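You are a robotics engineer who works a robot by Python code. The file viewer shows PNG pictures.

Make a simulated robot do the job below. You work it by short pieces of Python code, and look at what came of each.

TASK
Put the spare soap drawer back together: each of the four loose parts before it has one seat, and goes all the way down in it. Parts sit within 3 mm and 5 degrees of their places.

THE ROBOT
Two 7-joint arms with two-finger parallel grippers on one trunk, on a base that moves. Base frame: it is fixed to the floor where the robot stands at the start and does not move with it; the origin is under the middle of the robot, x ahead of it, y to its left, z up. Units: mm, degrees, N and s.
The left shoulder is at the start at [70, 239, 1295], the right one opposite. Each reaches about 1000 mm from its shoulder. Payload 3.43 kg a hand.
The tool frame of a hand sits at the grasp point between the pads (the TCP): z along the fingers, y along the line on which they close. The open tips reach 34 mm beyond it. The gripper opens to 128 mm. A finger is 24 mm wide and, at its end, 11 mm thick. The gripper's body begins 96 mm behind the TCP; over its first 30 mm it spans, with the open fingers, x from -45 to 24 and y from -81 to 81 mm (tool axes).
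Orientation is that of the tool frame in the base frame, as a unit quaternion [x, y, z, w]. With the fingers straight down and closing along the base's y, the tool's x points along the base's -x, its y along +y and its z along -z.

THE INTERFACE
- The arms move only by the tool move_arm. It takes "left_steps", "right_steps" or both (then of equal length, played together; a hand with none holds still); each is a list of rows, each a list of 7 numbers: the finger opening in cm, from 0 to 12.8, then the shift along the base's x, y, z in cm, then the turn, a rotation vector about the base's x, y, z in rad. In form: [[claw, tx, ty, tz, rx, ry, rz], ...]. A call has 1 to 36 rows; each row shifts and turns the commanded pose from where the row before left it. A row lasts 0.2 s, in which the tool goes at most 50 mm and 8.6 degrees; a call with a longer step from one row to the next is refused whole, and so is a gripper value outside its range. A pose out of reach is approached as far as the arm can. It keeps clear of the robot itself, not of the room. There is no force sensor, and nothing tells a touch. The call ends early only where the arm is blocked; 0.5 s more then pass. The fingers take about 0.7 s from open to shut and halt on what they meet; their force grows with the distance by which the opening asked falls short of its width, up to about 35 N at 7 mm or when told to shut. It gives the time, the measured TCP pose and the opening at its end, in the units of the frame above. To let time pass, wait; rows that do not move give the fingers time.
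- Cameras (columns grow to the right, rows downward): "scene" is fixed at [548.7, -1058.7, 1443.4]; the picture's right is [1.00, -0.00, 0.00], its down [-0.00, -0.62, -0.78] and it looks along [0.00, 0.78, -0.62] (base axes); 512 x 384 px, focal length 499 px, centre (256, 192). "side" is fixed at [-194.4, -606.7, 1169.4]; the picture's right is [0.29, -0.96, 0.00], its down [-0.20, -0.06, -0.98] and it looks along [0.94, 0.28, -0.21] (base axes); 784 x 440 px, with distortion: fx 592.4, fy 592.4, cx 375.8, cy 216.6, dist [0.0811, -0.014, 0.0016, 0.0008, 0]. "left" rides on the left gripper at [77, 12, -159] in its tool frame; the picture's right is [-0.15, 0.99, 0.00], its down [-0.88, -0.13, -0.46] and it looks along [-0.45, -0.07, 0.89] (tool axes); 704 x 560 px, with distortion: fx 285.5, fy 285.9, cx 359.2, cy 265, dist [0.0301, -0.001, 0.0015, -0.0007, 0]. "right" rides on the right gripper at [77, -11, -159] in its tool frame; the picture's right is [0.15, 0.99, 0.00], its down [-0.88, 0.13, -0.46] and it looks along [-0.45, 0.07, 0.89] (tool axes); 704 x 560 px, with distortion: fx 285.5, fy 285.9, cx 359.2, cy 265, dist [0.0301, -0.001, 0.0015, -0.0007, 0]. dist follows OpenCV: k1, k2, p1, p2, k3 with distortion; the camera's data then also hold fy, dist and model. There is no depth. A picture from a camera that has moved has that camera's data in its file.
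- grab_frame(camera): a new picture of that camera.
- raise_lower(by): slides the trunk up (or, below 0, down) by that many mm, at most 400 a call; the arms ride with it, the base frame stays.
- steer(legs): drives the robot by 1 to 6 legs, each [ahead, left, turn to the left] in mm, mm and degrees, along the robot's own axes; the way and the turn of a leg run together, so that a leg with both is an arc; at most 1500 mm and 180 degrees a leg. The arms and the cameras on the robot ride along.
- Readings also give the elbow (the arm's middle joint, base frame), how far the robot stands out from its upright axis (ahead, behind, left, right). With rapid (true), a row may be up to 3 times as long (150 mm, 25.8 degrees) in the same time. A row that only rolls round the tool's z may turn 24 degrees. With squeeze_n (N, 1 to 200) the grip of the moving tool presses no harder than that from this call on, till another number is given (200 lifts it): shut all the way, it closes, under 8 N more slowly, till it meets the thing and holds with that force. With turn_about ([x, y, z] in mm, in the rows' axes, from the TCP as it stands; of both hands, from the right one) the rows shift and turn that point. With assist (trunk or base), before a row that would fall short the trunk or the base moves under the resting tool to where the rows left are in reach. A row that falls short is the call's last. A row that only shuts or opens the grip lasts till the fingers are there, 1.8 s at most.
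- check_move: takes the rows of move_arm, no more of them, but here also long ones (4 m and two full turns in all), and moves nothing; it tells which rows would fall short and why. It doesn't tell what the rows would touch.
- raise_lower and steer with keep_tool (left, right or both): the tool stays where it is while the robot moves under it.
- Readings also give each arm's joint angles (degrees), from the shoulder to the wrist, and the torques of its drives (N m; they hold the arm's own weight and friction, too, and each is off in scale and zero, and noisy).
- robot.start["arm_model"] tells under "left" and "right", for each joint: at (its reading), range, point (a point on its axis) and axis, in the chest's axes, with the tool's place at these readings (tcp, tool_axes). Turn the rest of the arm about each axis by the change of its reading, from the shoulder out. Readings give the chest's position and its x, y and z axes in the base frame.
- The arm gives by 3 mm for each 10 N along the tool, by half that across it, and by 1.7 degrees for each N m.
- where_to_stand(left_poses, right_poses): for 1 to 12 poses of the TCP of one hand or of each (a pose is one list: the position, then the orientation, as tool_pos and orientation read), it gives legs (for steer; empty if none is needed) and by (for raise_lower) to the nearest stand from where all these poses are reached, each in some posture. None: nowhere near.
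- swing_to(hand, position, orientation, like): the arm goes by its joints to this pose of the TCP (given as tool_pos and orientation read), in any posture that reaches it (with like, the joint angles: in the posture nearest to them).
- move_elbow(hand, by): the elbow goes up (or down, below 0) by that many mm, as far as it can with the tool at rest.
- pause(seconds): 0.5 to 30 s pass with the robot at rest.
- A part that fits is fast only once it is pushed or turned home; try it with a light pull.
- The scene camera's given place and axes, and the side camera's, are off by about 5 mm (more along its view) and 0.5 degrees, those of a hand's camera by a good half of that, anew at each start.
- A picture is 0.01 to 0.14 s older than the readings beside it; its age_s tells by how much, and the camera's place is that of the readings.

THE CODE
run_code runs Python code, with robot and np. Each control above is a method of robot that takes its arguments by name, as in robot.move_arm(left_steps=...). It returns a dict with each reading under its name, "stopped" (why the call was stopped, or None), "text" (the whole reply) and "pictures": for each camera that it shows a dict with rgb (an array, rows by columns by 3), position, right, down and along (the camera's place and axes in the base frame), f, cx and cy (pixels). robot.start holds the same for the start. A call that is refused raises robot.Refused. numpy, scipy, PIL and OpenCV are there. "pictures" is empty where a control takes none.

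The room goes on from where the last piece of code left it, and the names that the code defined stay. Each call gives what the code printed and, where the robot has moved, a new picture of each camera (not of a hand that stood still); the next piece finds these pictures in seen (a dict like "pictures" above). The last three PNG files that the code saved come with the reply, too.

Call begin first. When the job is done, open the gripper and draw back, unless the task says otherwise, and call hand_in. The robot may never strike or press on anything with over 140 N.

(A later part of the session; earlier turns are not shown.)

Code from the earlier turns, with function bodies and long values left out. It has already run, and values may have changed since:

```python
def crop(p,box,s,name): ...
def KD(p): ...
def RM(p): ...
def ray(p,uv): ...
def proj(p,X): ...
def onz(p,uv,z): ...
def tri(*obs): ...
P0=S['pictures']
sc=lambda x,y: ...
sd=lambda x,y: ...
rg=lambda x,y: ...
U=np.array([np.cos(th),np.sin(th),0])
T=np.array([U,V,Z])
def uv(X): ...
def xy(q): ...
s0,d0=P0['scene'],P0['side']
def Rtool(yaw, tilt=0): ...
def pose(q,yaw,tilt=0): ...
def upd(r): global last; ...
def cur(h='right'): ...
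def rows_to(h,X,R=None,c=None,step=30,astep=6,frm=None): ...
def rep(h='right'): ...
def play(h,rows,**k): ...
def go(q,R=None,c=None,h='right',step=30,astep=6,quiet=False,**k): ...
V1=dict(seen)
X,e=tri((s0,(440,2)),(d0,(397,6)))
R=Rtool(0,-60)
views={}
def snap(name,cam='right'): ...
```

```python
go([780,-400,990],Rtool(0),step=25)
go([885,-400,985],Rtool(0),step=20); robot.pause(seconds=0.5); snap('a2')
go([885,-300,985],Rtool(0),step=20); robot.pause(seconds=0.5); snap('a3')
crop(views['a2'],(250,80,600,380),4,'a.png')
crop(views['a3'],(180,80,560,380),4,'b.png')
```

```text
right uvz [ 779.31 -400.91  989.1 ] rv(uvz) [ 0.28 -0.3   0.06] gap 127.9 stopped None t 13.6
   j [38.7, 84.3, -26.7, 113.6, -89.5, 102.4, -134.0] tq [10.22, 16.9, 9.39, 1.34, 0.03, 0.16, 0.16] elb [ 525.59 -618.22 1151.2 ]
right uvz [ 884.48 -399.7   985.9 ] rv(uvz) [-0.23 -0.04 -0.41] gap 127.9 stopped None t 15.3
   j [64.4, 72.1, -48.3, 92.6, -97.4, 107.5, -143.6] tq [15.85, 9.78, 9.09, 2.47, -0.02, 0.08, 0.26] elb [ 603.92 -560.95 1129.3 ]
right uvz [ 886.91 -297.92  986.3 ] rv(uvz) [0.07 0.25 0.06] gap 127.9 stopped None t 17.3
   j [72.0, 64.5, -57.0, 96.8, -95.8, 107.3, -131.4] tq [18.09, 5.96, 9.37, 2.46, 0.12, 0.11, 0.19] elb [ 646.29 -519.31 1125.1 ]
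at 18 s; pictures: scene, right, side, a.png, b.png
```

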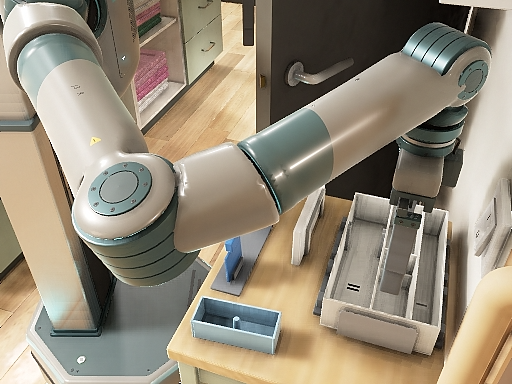

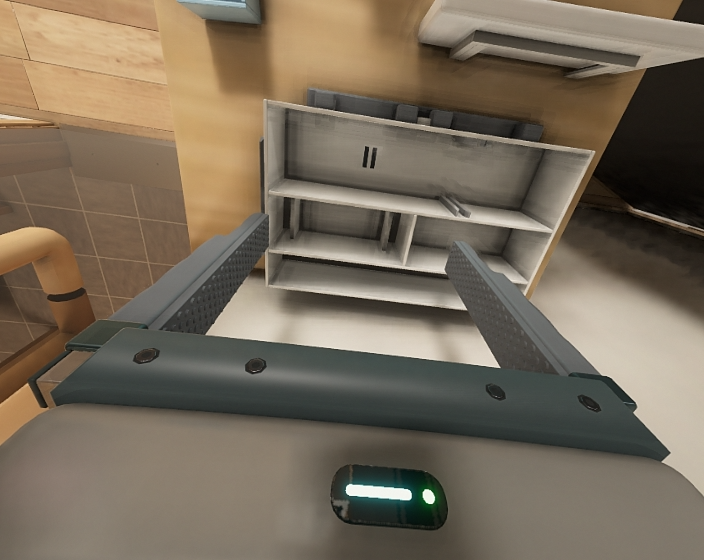

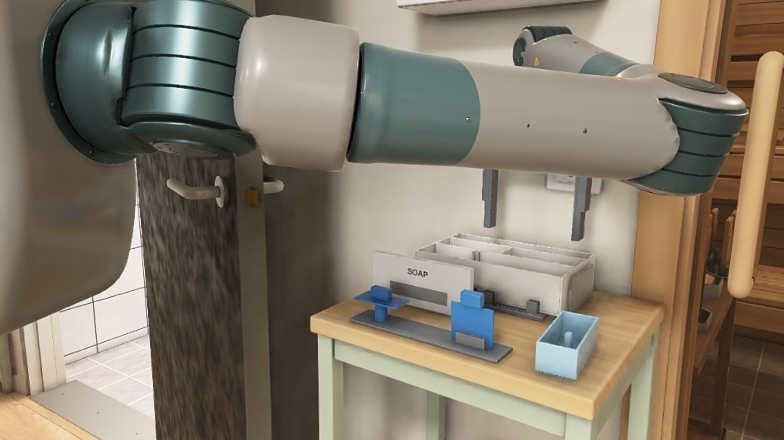

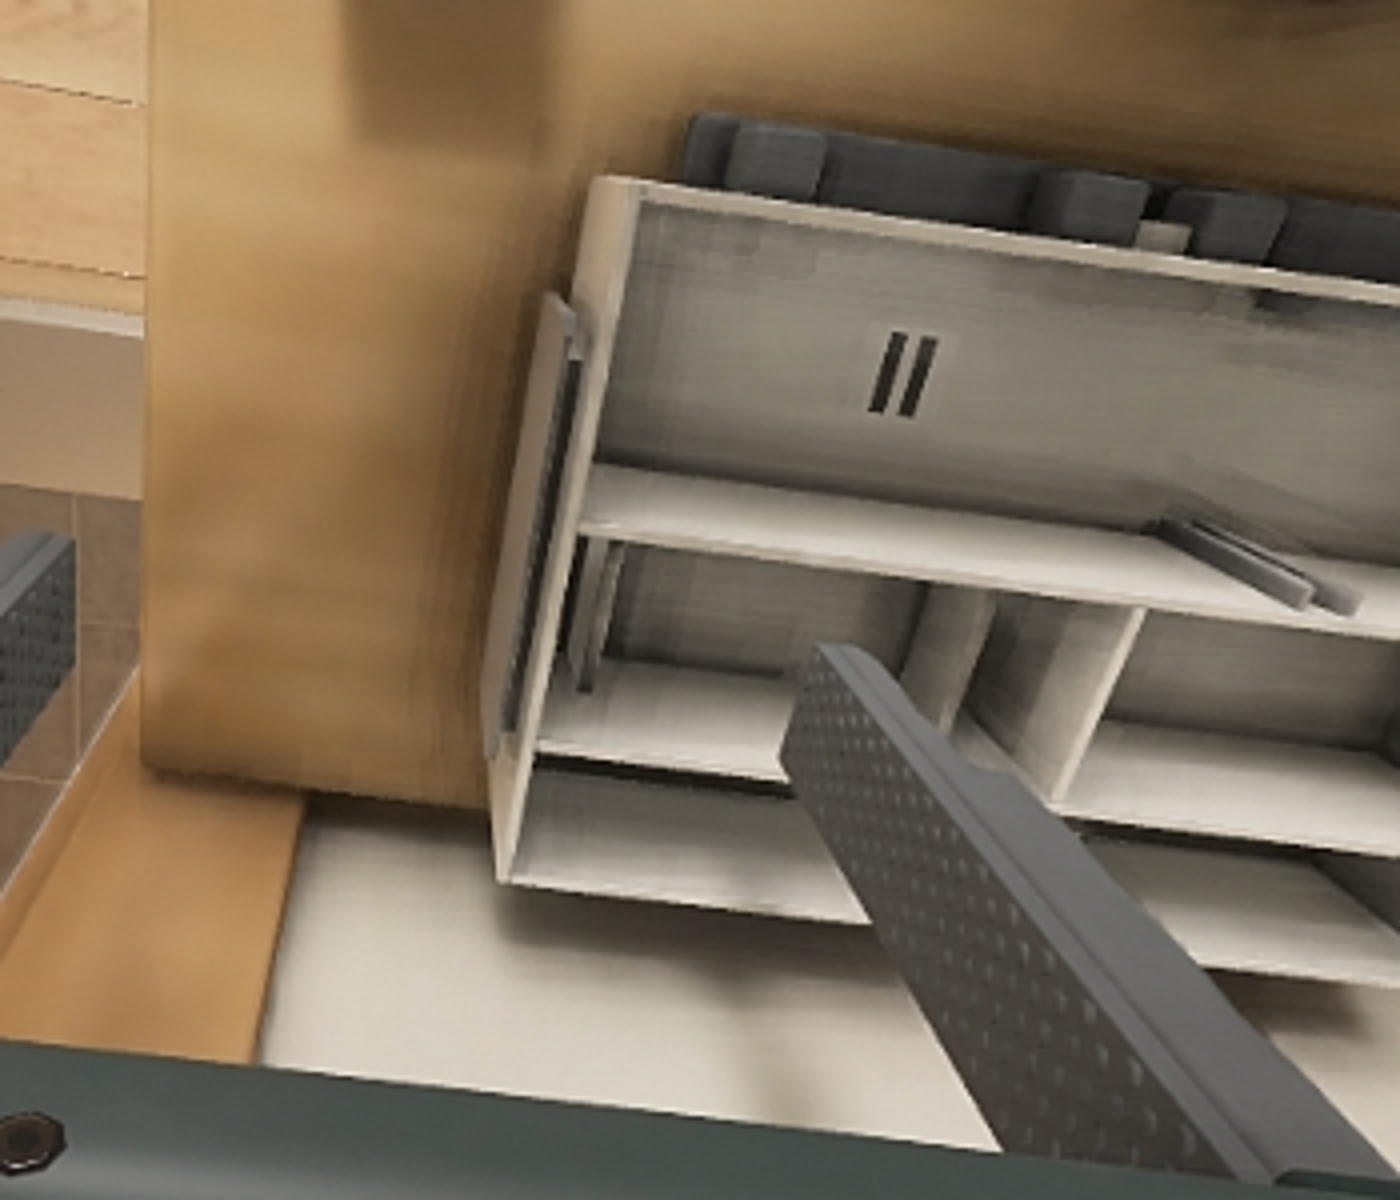

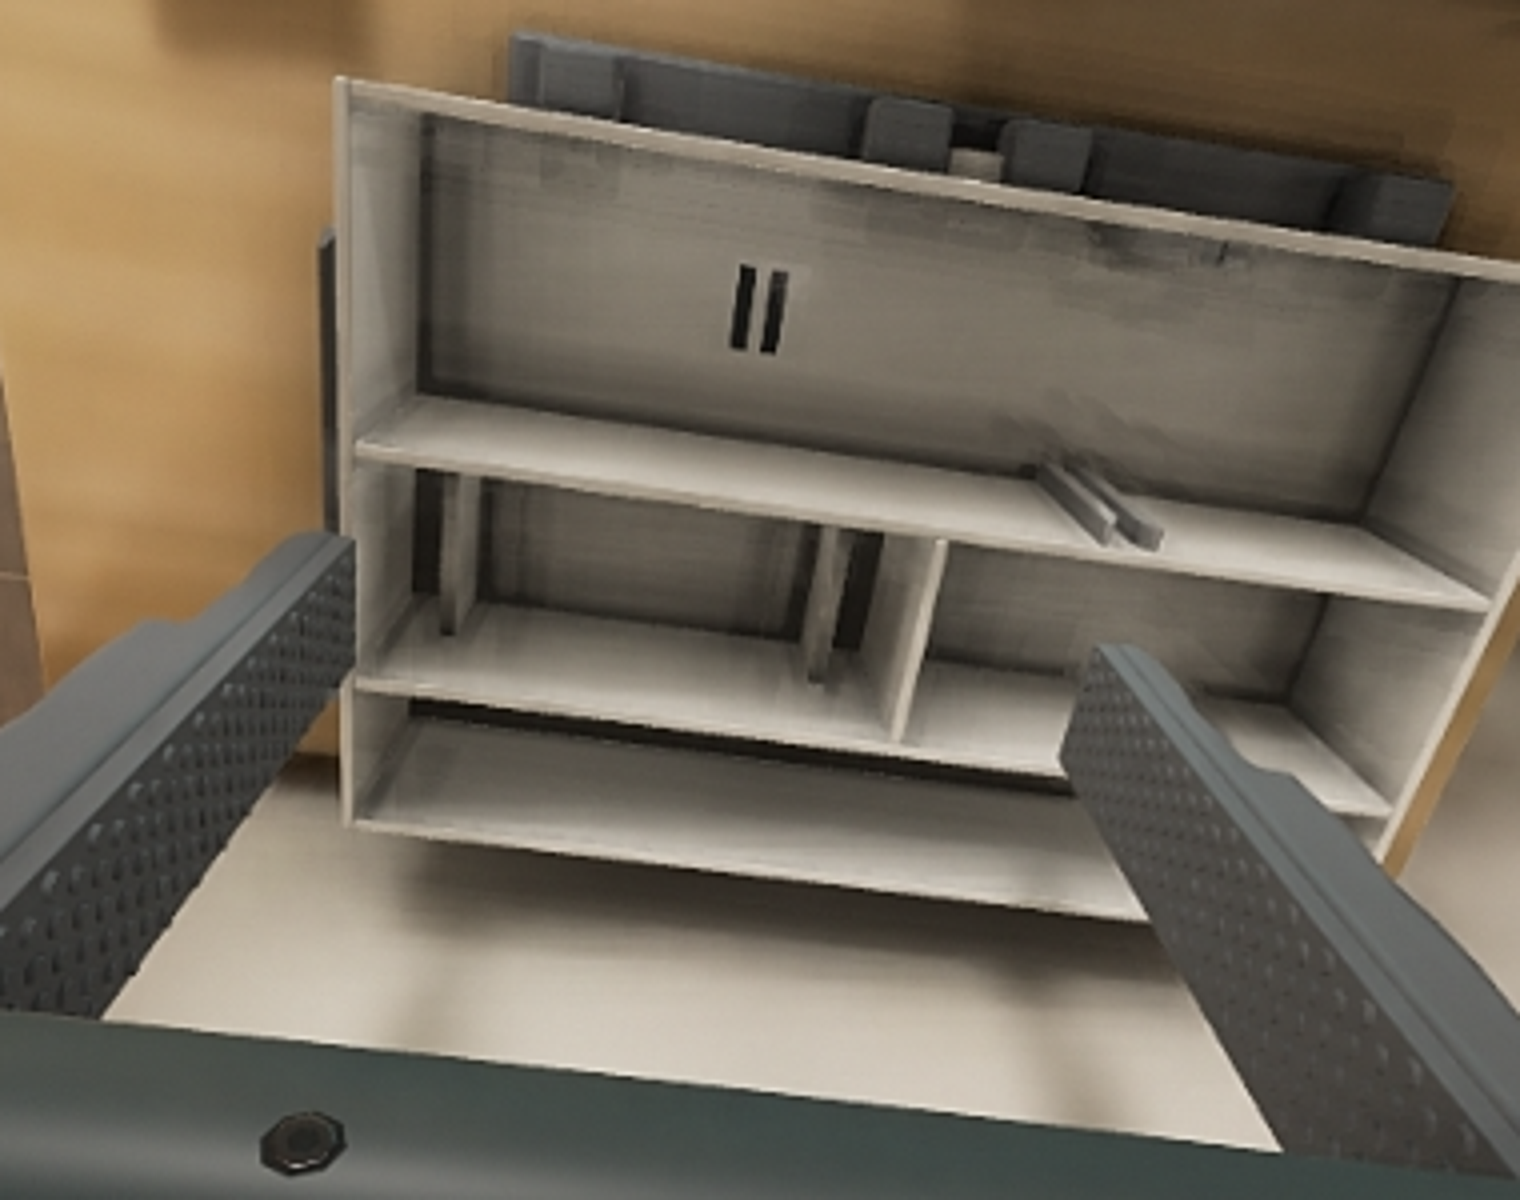

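```python
def look(n,q,yaw,tilt=0):
    go(q,Rtool(yaw,tilt),step=20,astep=6); upd(robot.pause(seconds=0.5)); return snap(n)
look('a4',[880,-215,985],0)
look('a5',[845,-260,985],-45)
look('a6',[845,-300,985],-90)
for n,f in zip(['a4','a5','a6'],'abc'): crop(views[n],(100,0,660,380),2.5,f+'.png')
```

```text
right uvz [ 879.42 -215.53  984.2 ] rv(uvz) [ 0.25 -0.07  0.06] gap 127.9 stopped None t 19.4
   j [78.7, 58.2, -66.4, 99.5, -93.9, 104.3, -121.2] tq [19.88, 3.69, 9.38, 2.32, 0.12, 0.08, 0.24] elb [ 679.91 -482.03 1141.8 ]
right uvz [ 844.46 -259.86  984.8 ] rv(uvz) [ -0.23  -0.04 -44.61] gap 127.9 stopped None t 22.2
   j [76.2, 65.4, -64.1, 106.4, -92.0, 104.4, -76.4] tq [17.04, 4.91, 9.4, 1.76, 0.11, 0.14, 0.13] elb [ 645.36 -524.2  1140.6 ]
right uvz [ 844.46 -301.42  985.5 ] rv(uvz) [  0.06   0.4  -90.39] gap 127.9 stopped None t 24.7
   j [78.6, 70.1, -66.5, 105.2, -90.3, 103.1, -36.0] tq [16.27, 4.6, 9.88, 1.67, 0.02, 0.0, 0.22] elb [ 620.11 -546.13 1145.8 ]
at 25 s; pictures: scene, right, side, a.png, b.png, c.png
```

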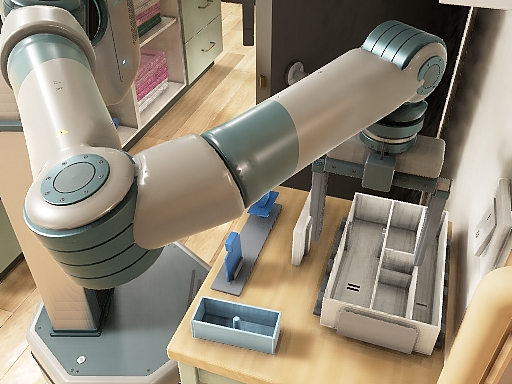

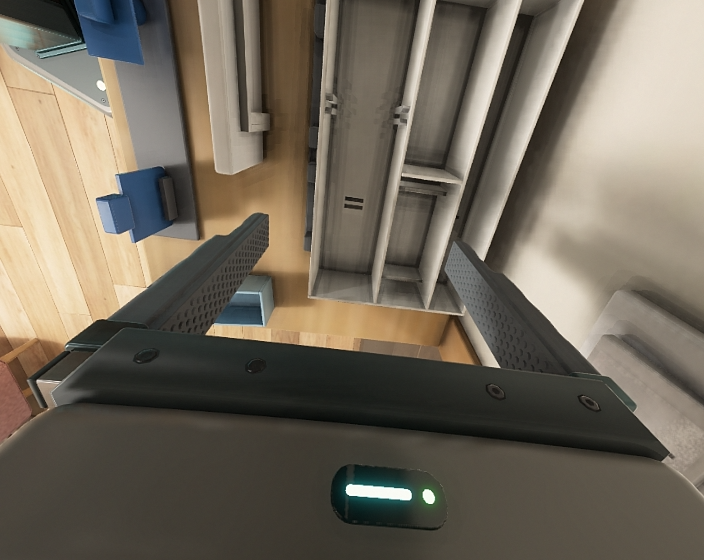

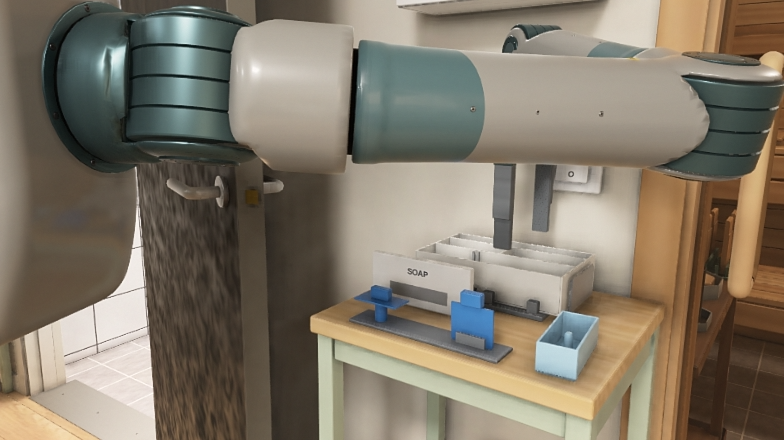

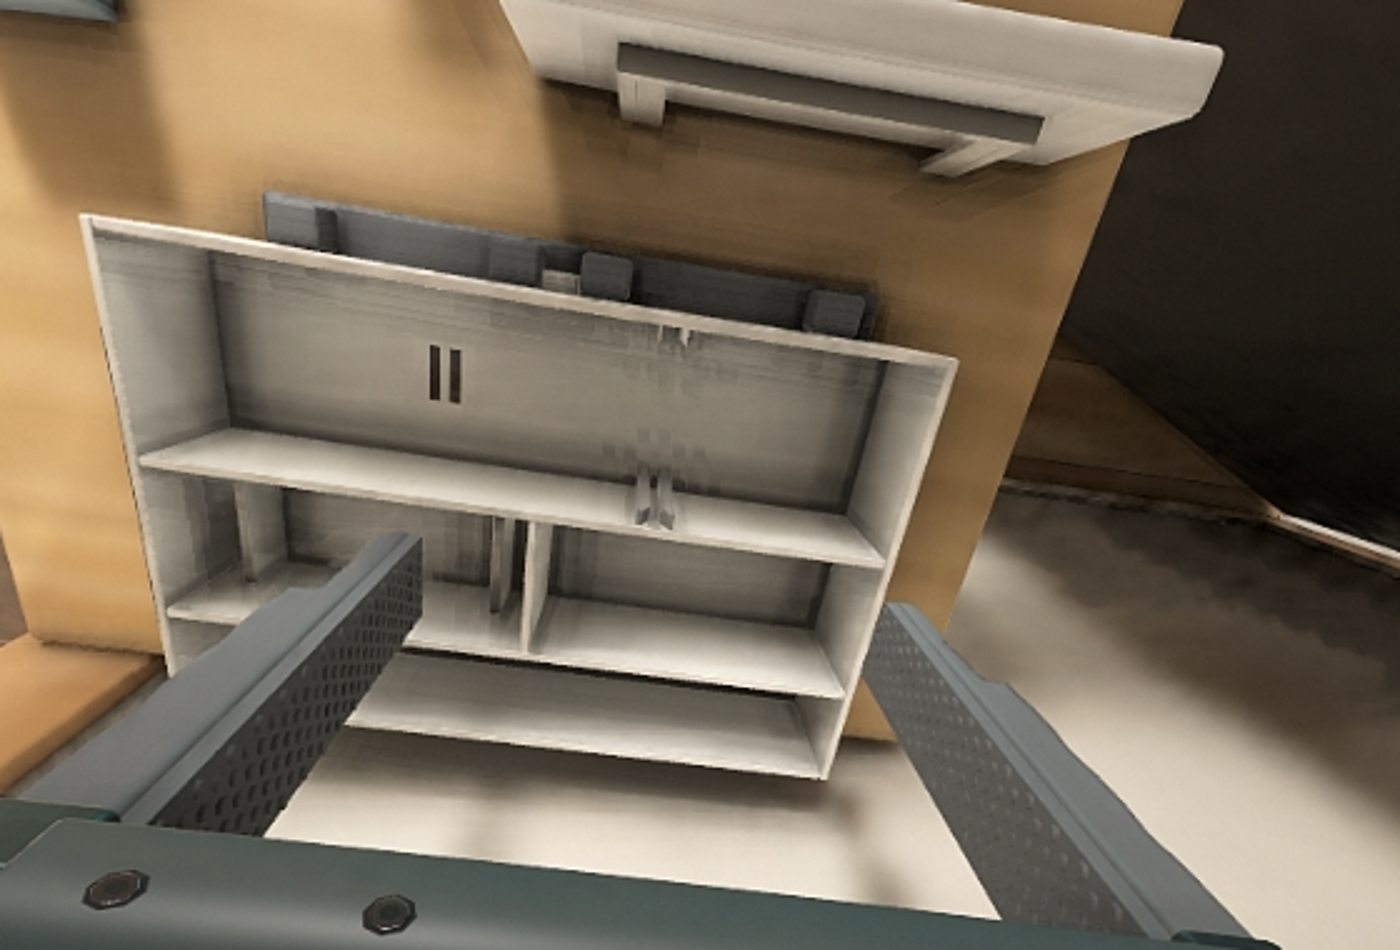

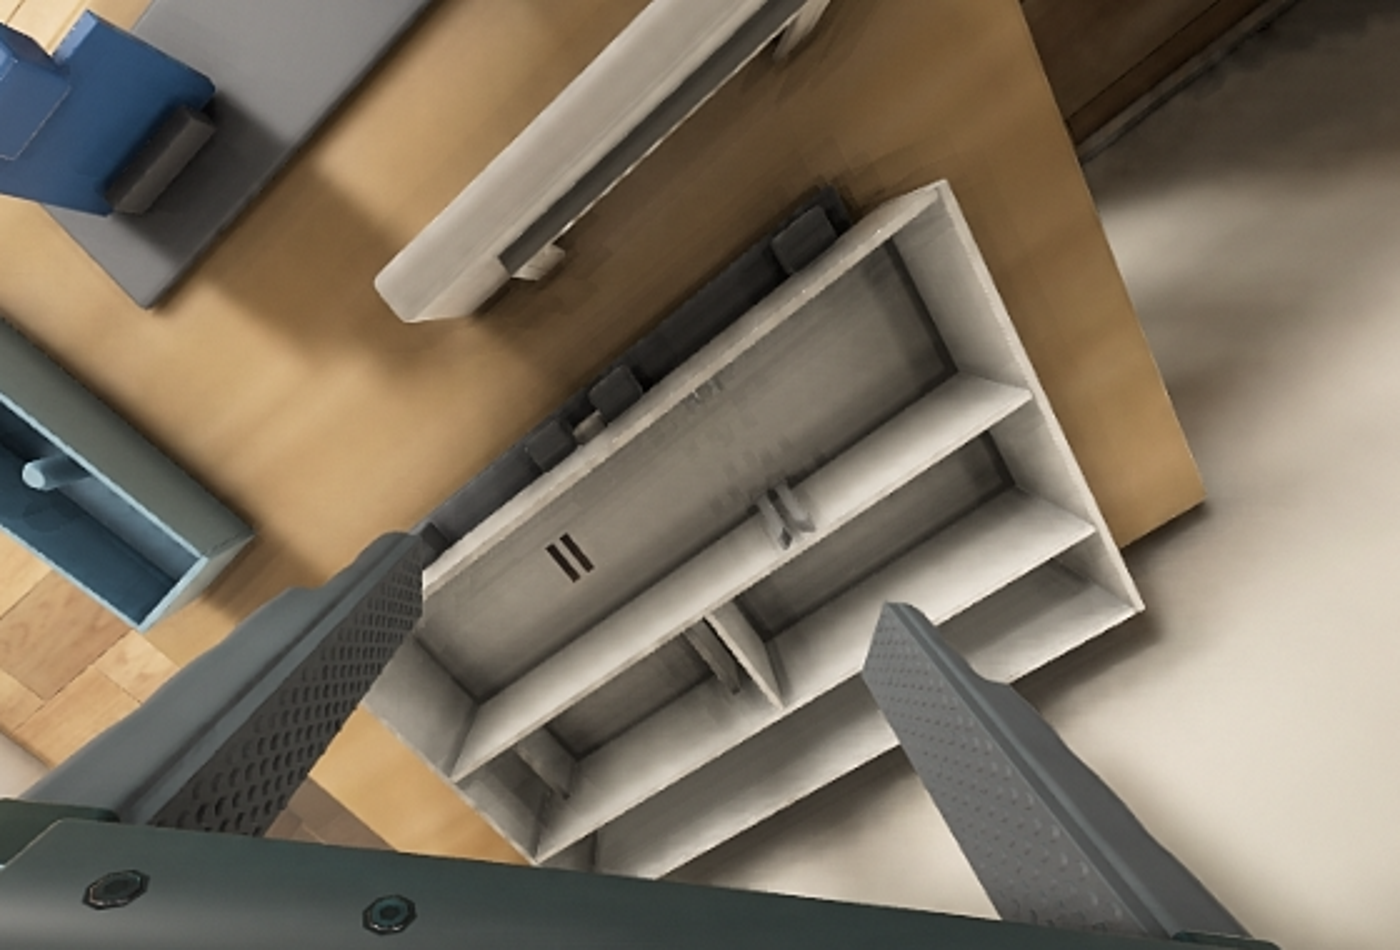

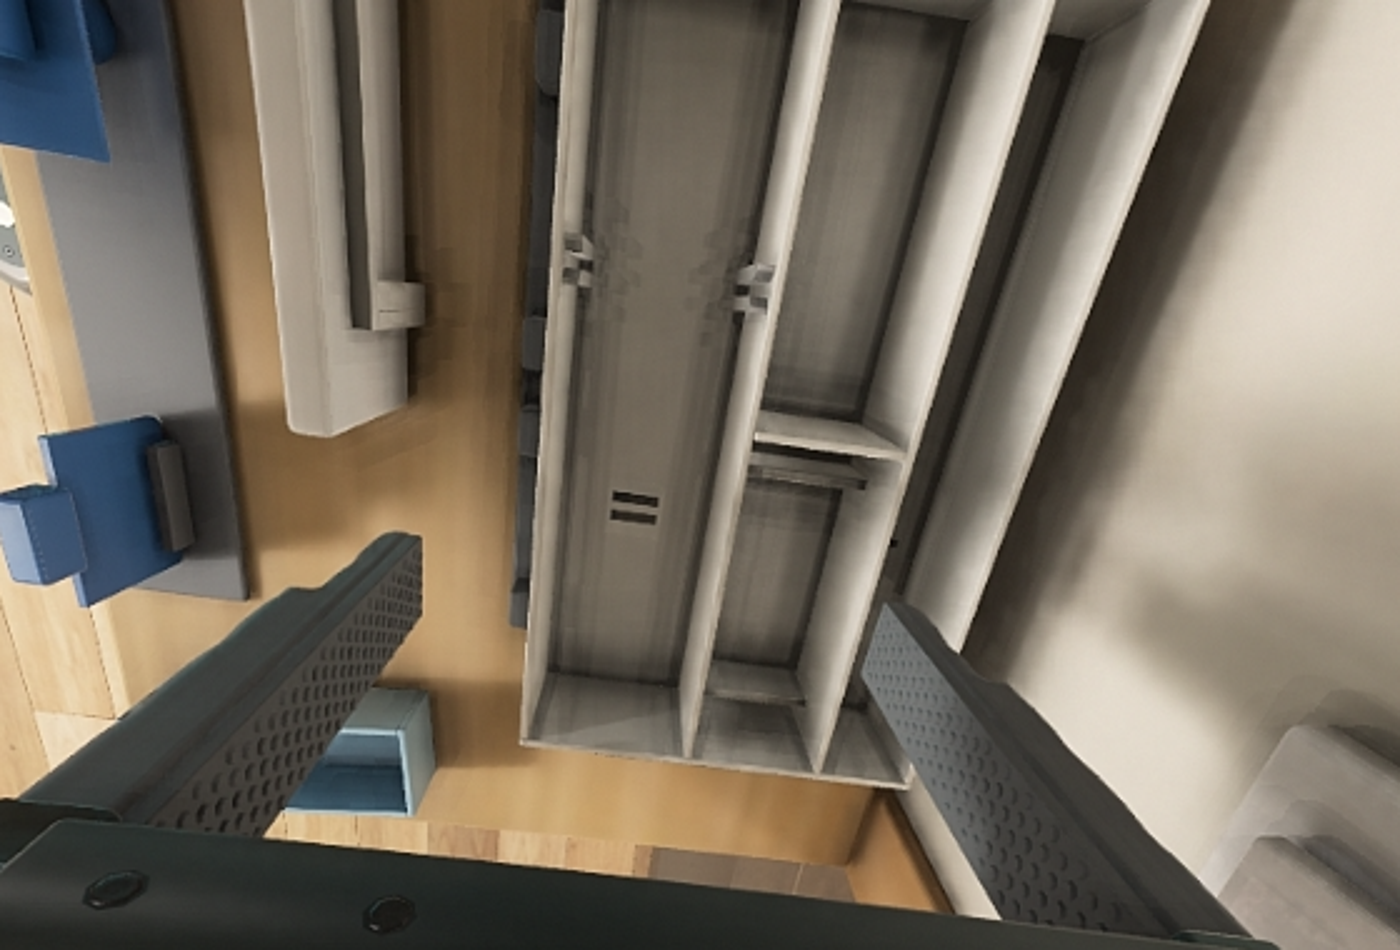

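```python
look('a7',[845,-440,985],-90)
look('a8',[715,-470,985],-90)
look('a9',[690,-350,1000],-90)
for n,f in zip(['a7','a8','a9'],'abc'): crop(views[n],(100,0,660,380),2.5,f+'.png')
```

```text
right uvz [ 846.02 -438.9   984.5 ] rv(uvz) [ -0.15   0.1  -90.14] gap 127.9 stopped None t 27.1
   j [74.6, 82.1, -65.2, 97.9, -90.8, 99.8, -55.2] tq [11.56, 6.7, 9.42, 1.54, -0.04, 0.2, 0.18] elb [ 553.44 -602.16 1167.4 ]
right uvz [ 714.64 -470.75  983.7 ] rv(uvz) [  0.19  -0.36 -90.23] gap 127.9 stopped None t 29.8
   j [72.6, 101.0, -67.8, 119.0, -85.0, 92.6, -51.7] tq [4.49, 6.96, 8.97, 1.19, -0.06, 0.09, 0.14] elb [ 425.8  -653.68 1201.2 ]
right uvz [ 691.07 -350.24  999.5 ] rv(uvz) [ -0.04   0.25 -89.72] gap 127.9 stopped None t 32.3
   j [73.2, 89.8, -61.3, 131.5, -82.1, 98.8, -28.6] tq [7.87, 6.49, 8.32, 0.64, 0.12, -0.01, 0.1] elb [ 501.96 -625.17 1179.9 ]
at 33 s; pictures: scene, right, side, a.png, b.png, c.png
```

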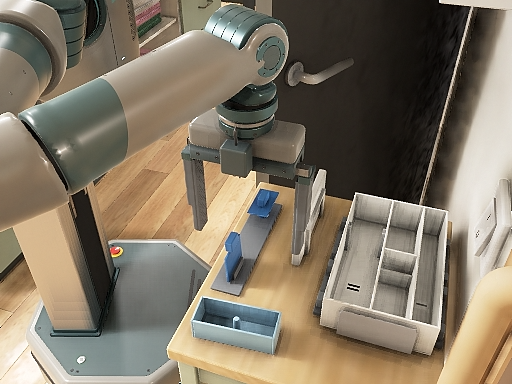

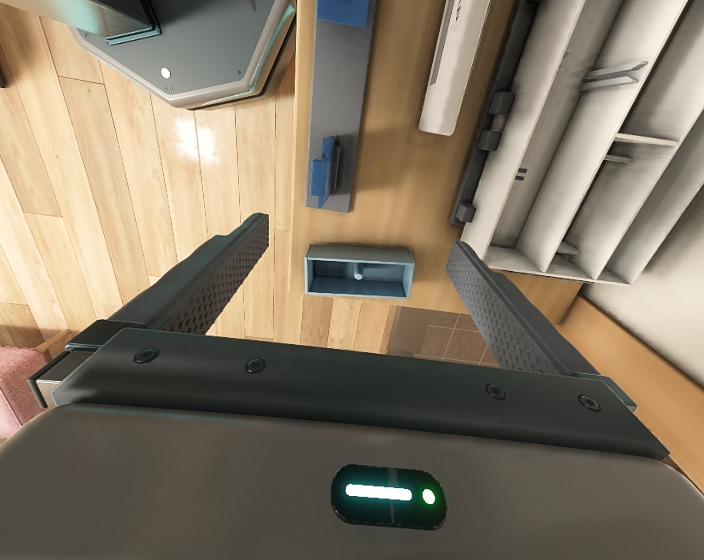

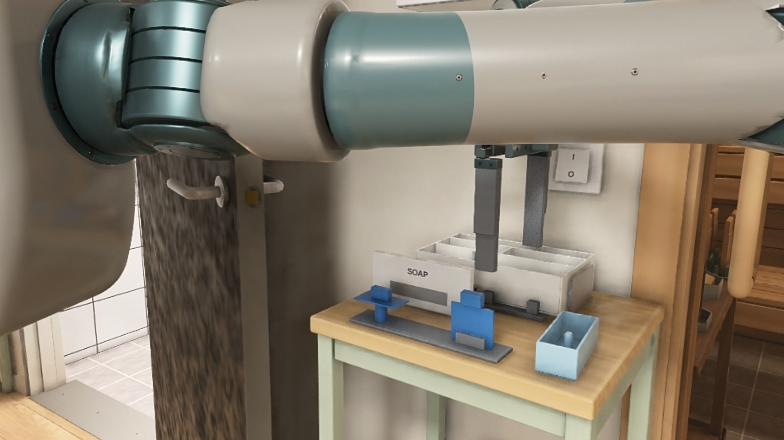

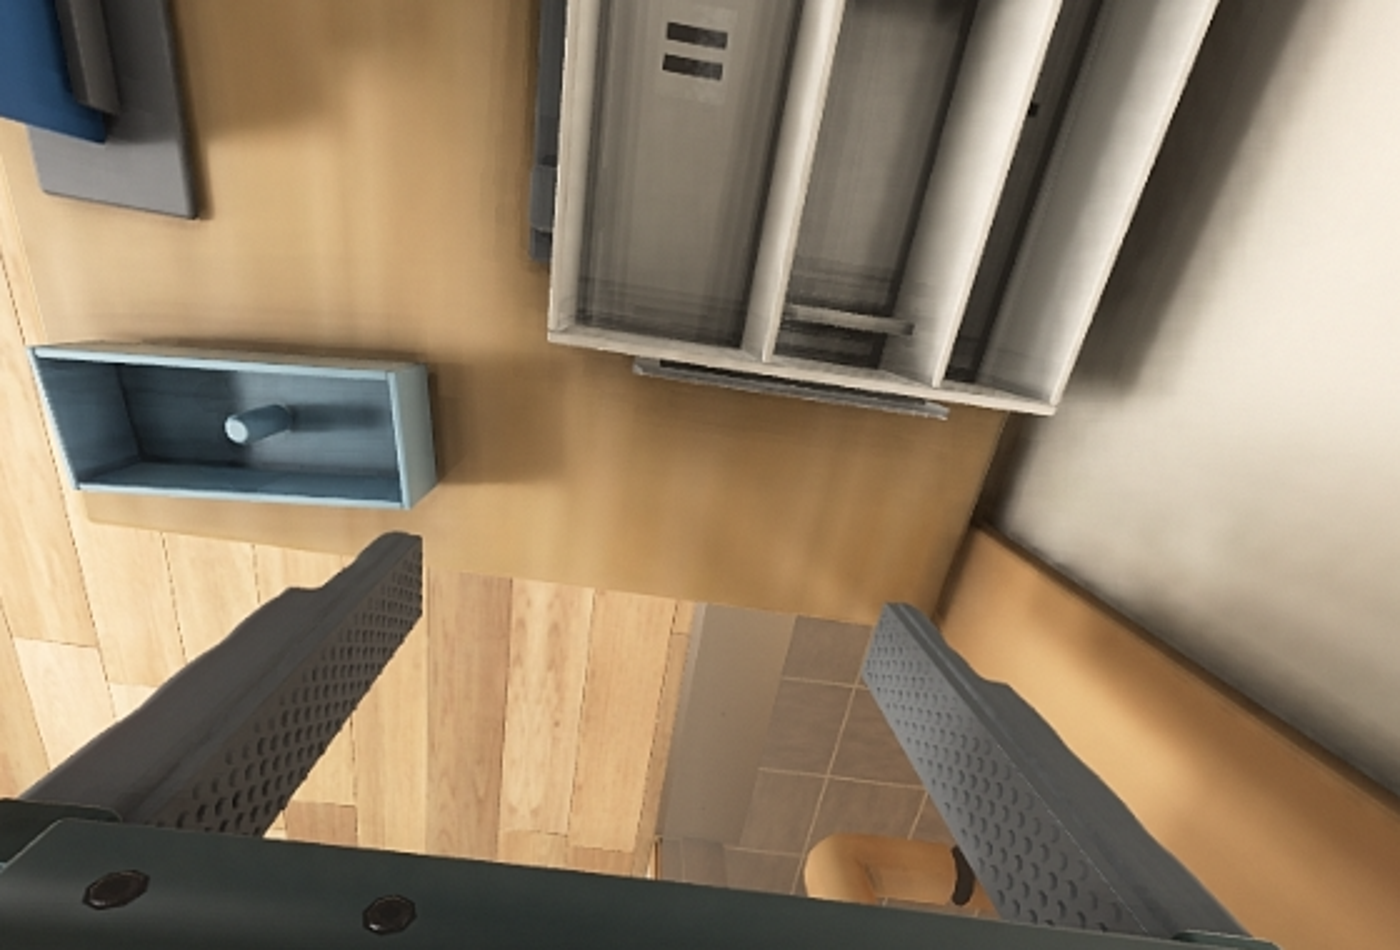

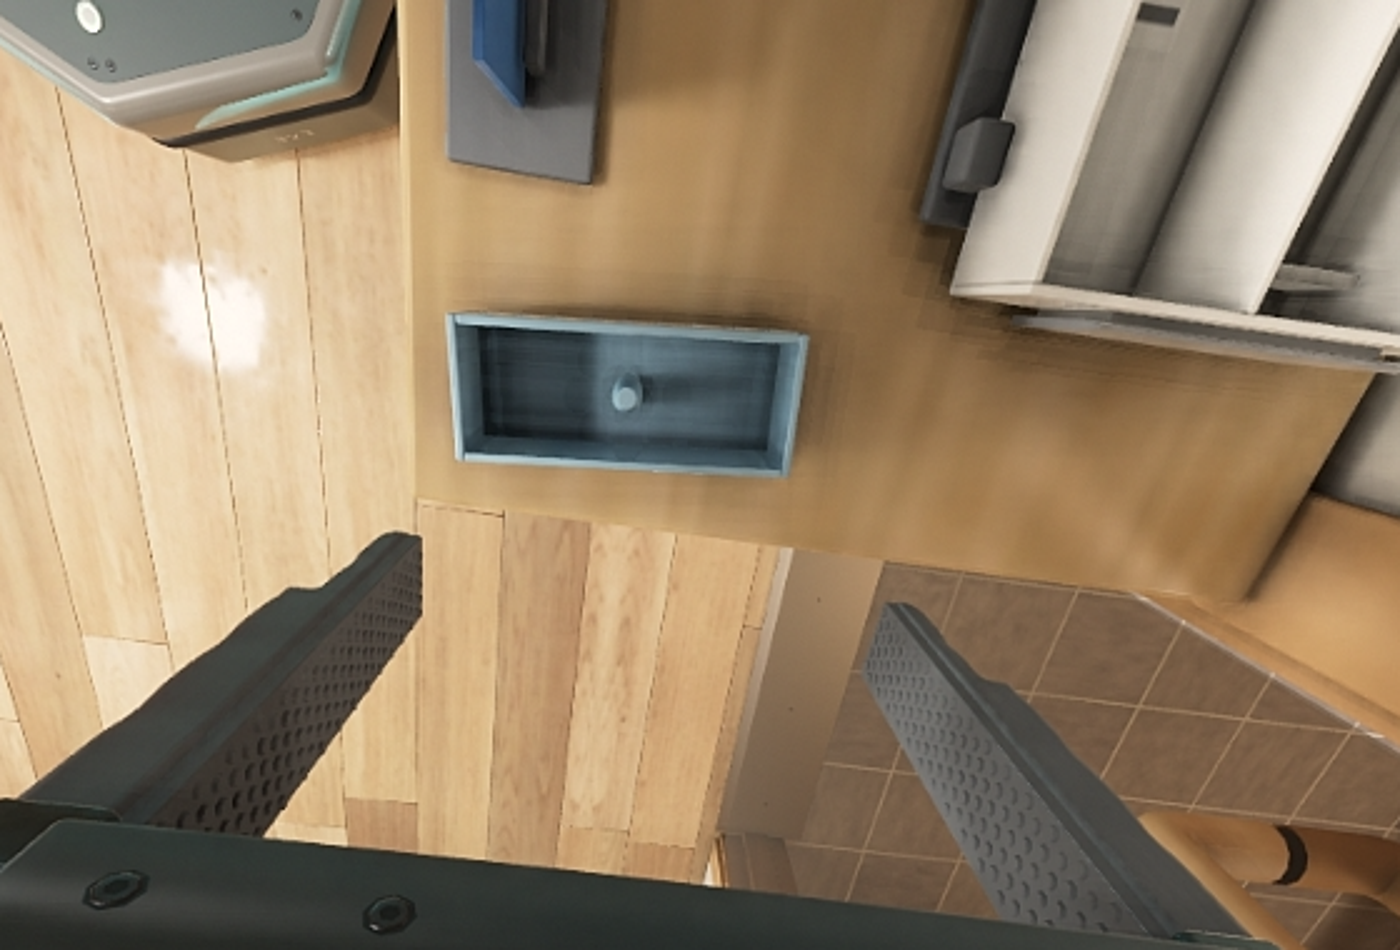

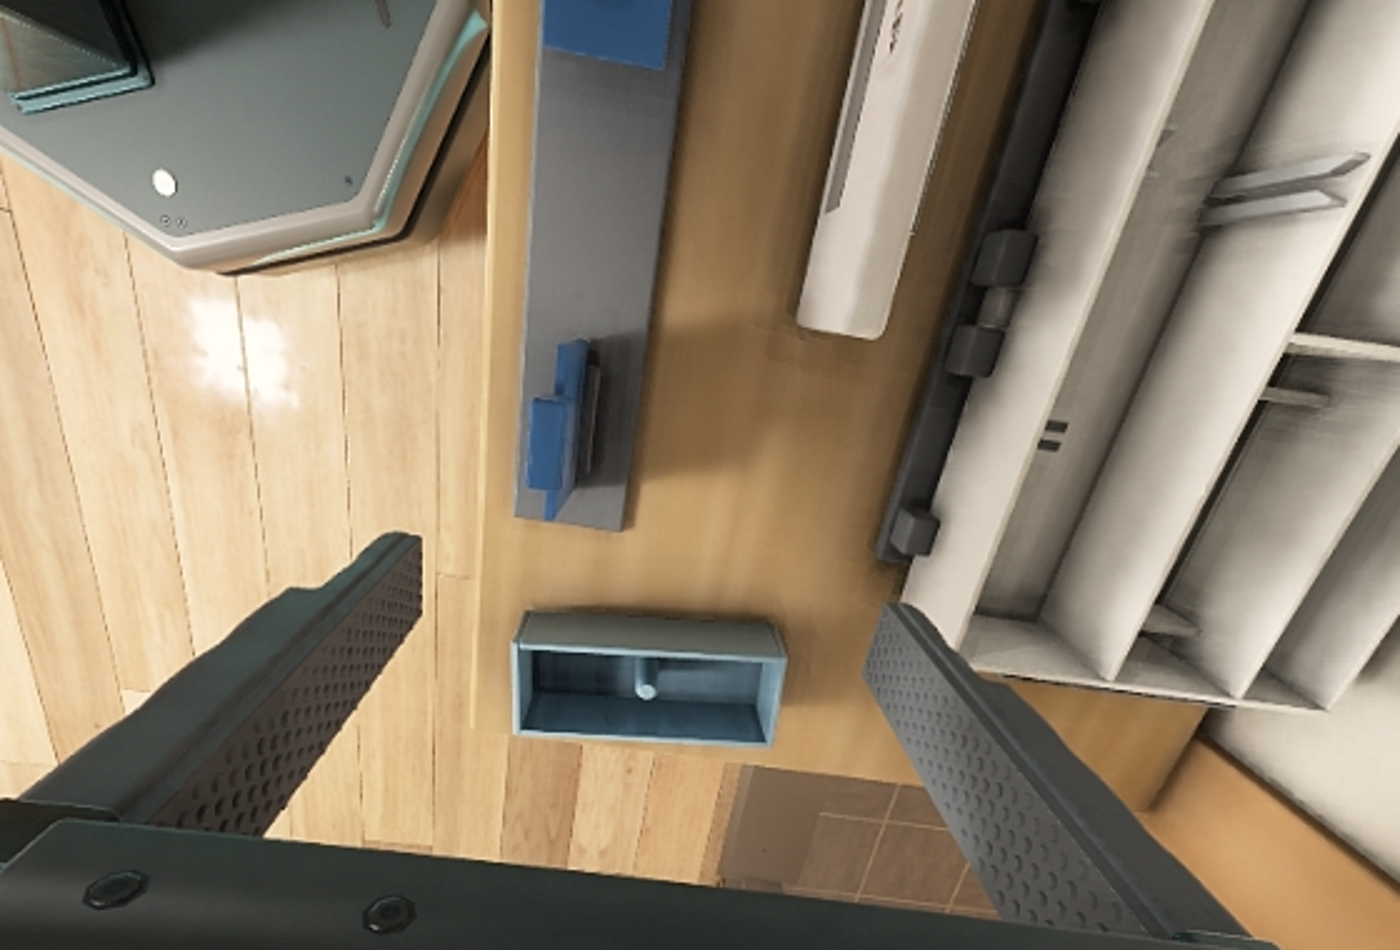

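```python
look('a10',[690,-240,990],-90)
look('a11',[720,-230,990],-45)
look('a12',[715,-200,990],0)
look('a13',[715,-300,990],0)
for n,f in zip(['a10','a12','a13'],'abc'): crop(views[n],(100,0,660,380),2.5,f+'.png')
```

```text
right uvz [ 688.21 -238.23  993.1 ] rv(uvz) [ -0.15   0.1  -90.14] gap 127.9 stopped None t 34.4
   j [78.2, 72.7, -65.3, 135.2, -83.0, 101.9, -7.9] tq [13.04, 3.55, 7.34, 0.54, 0.12, 0.0, 0.25] elb [ 610.34 -559.33 1156.2 ]
right uvz [ 720.54 -231.61  988.  ] rv(uvz) [  0.14  -0.1  -44.87] gap 127.9 stopped None t 37.2
   j [75.9, 69.9, -63.6, 130.0, -85.4, 102.9, -56.2] tq [14.34, 3.75, 7.85, 0.7, 0.07, 0.22, 0.17] elb [ 620.97 -548.27 1148.1 ]
right uvz [ 713.69 -198.62  989.8 ] rv(uvz) [-0.11 -0.02 -0.18] gap 127.9 stopped None t 39.8
   j [75.5, 65.1, -63.0, 130.8, -85.8, 104.3, -95.6] tq [15.26, 3.38, 8.28, 0.81, 0.1, 0.2, 0.12] elb [ 644.44 -522.19 1141.9 ]
right uvz [ 716.17 -300.79  989.8 ] rv(uvz) [ 0.    0.   -0.18] gap 127.9 stopped None t 42.1
   j [71.5, 80.7, -60.5, 129.7, -85.2, 100.4, -111.6] tq [10.13, 6.77, 8.22, 0.89, -0.01, 0.21, 0.1] elb [ 559.59 -597.34 1165.3 ]
at 43 s; pictures: scene, right, side, a.png, b.png, c.png
```

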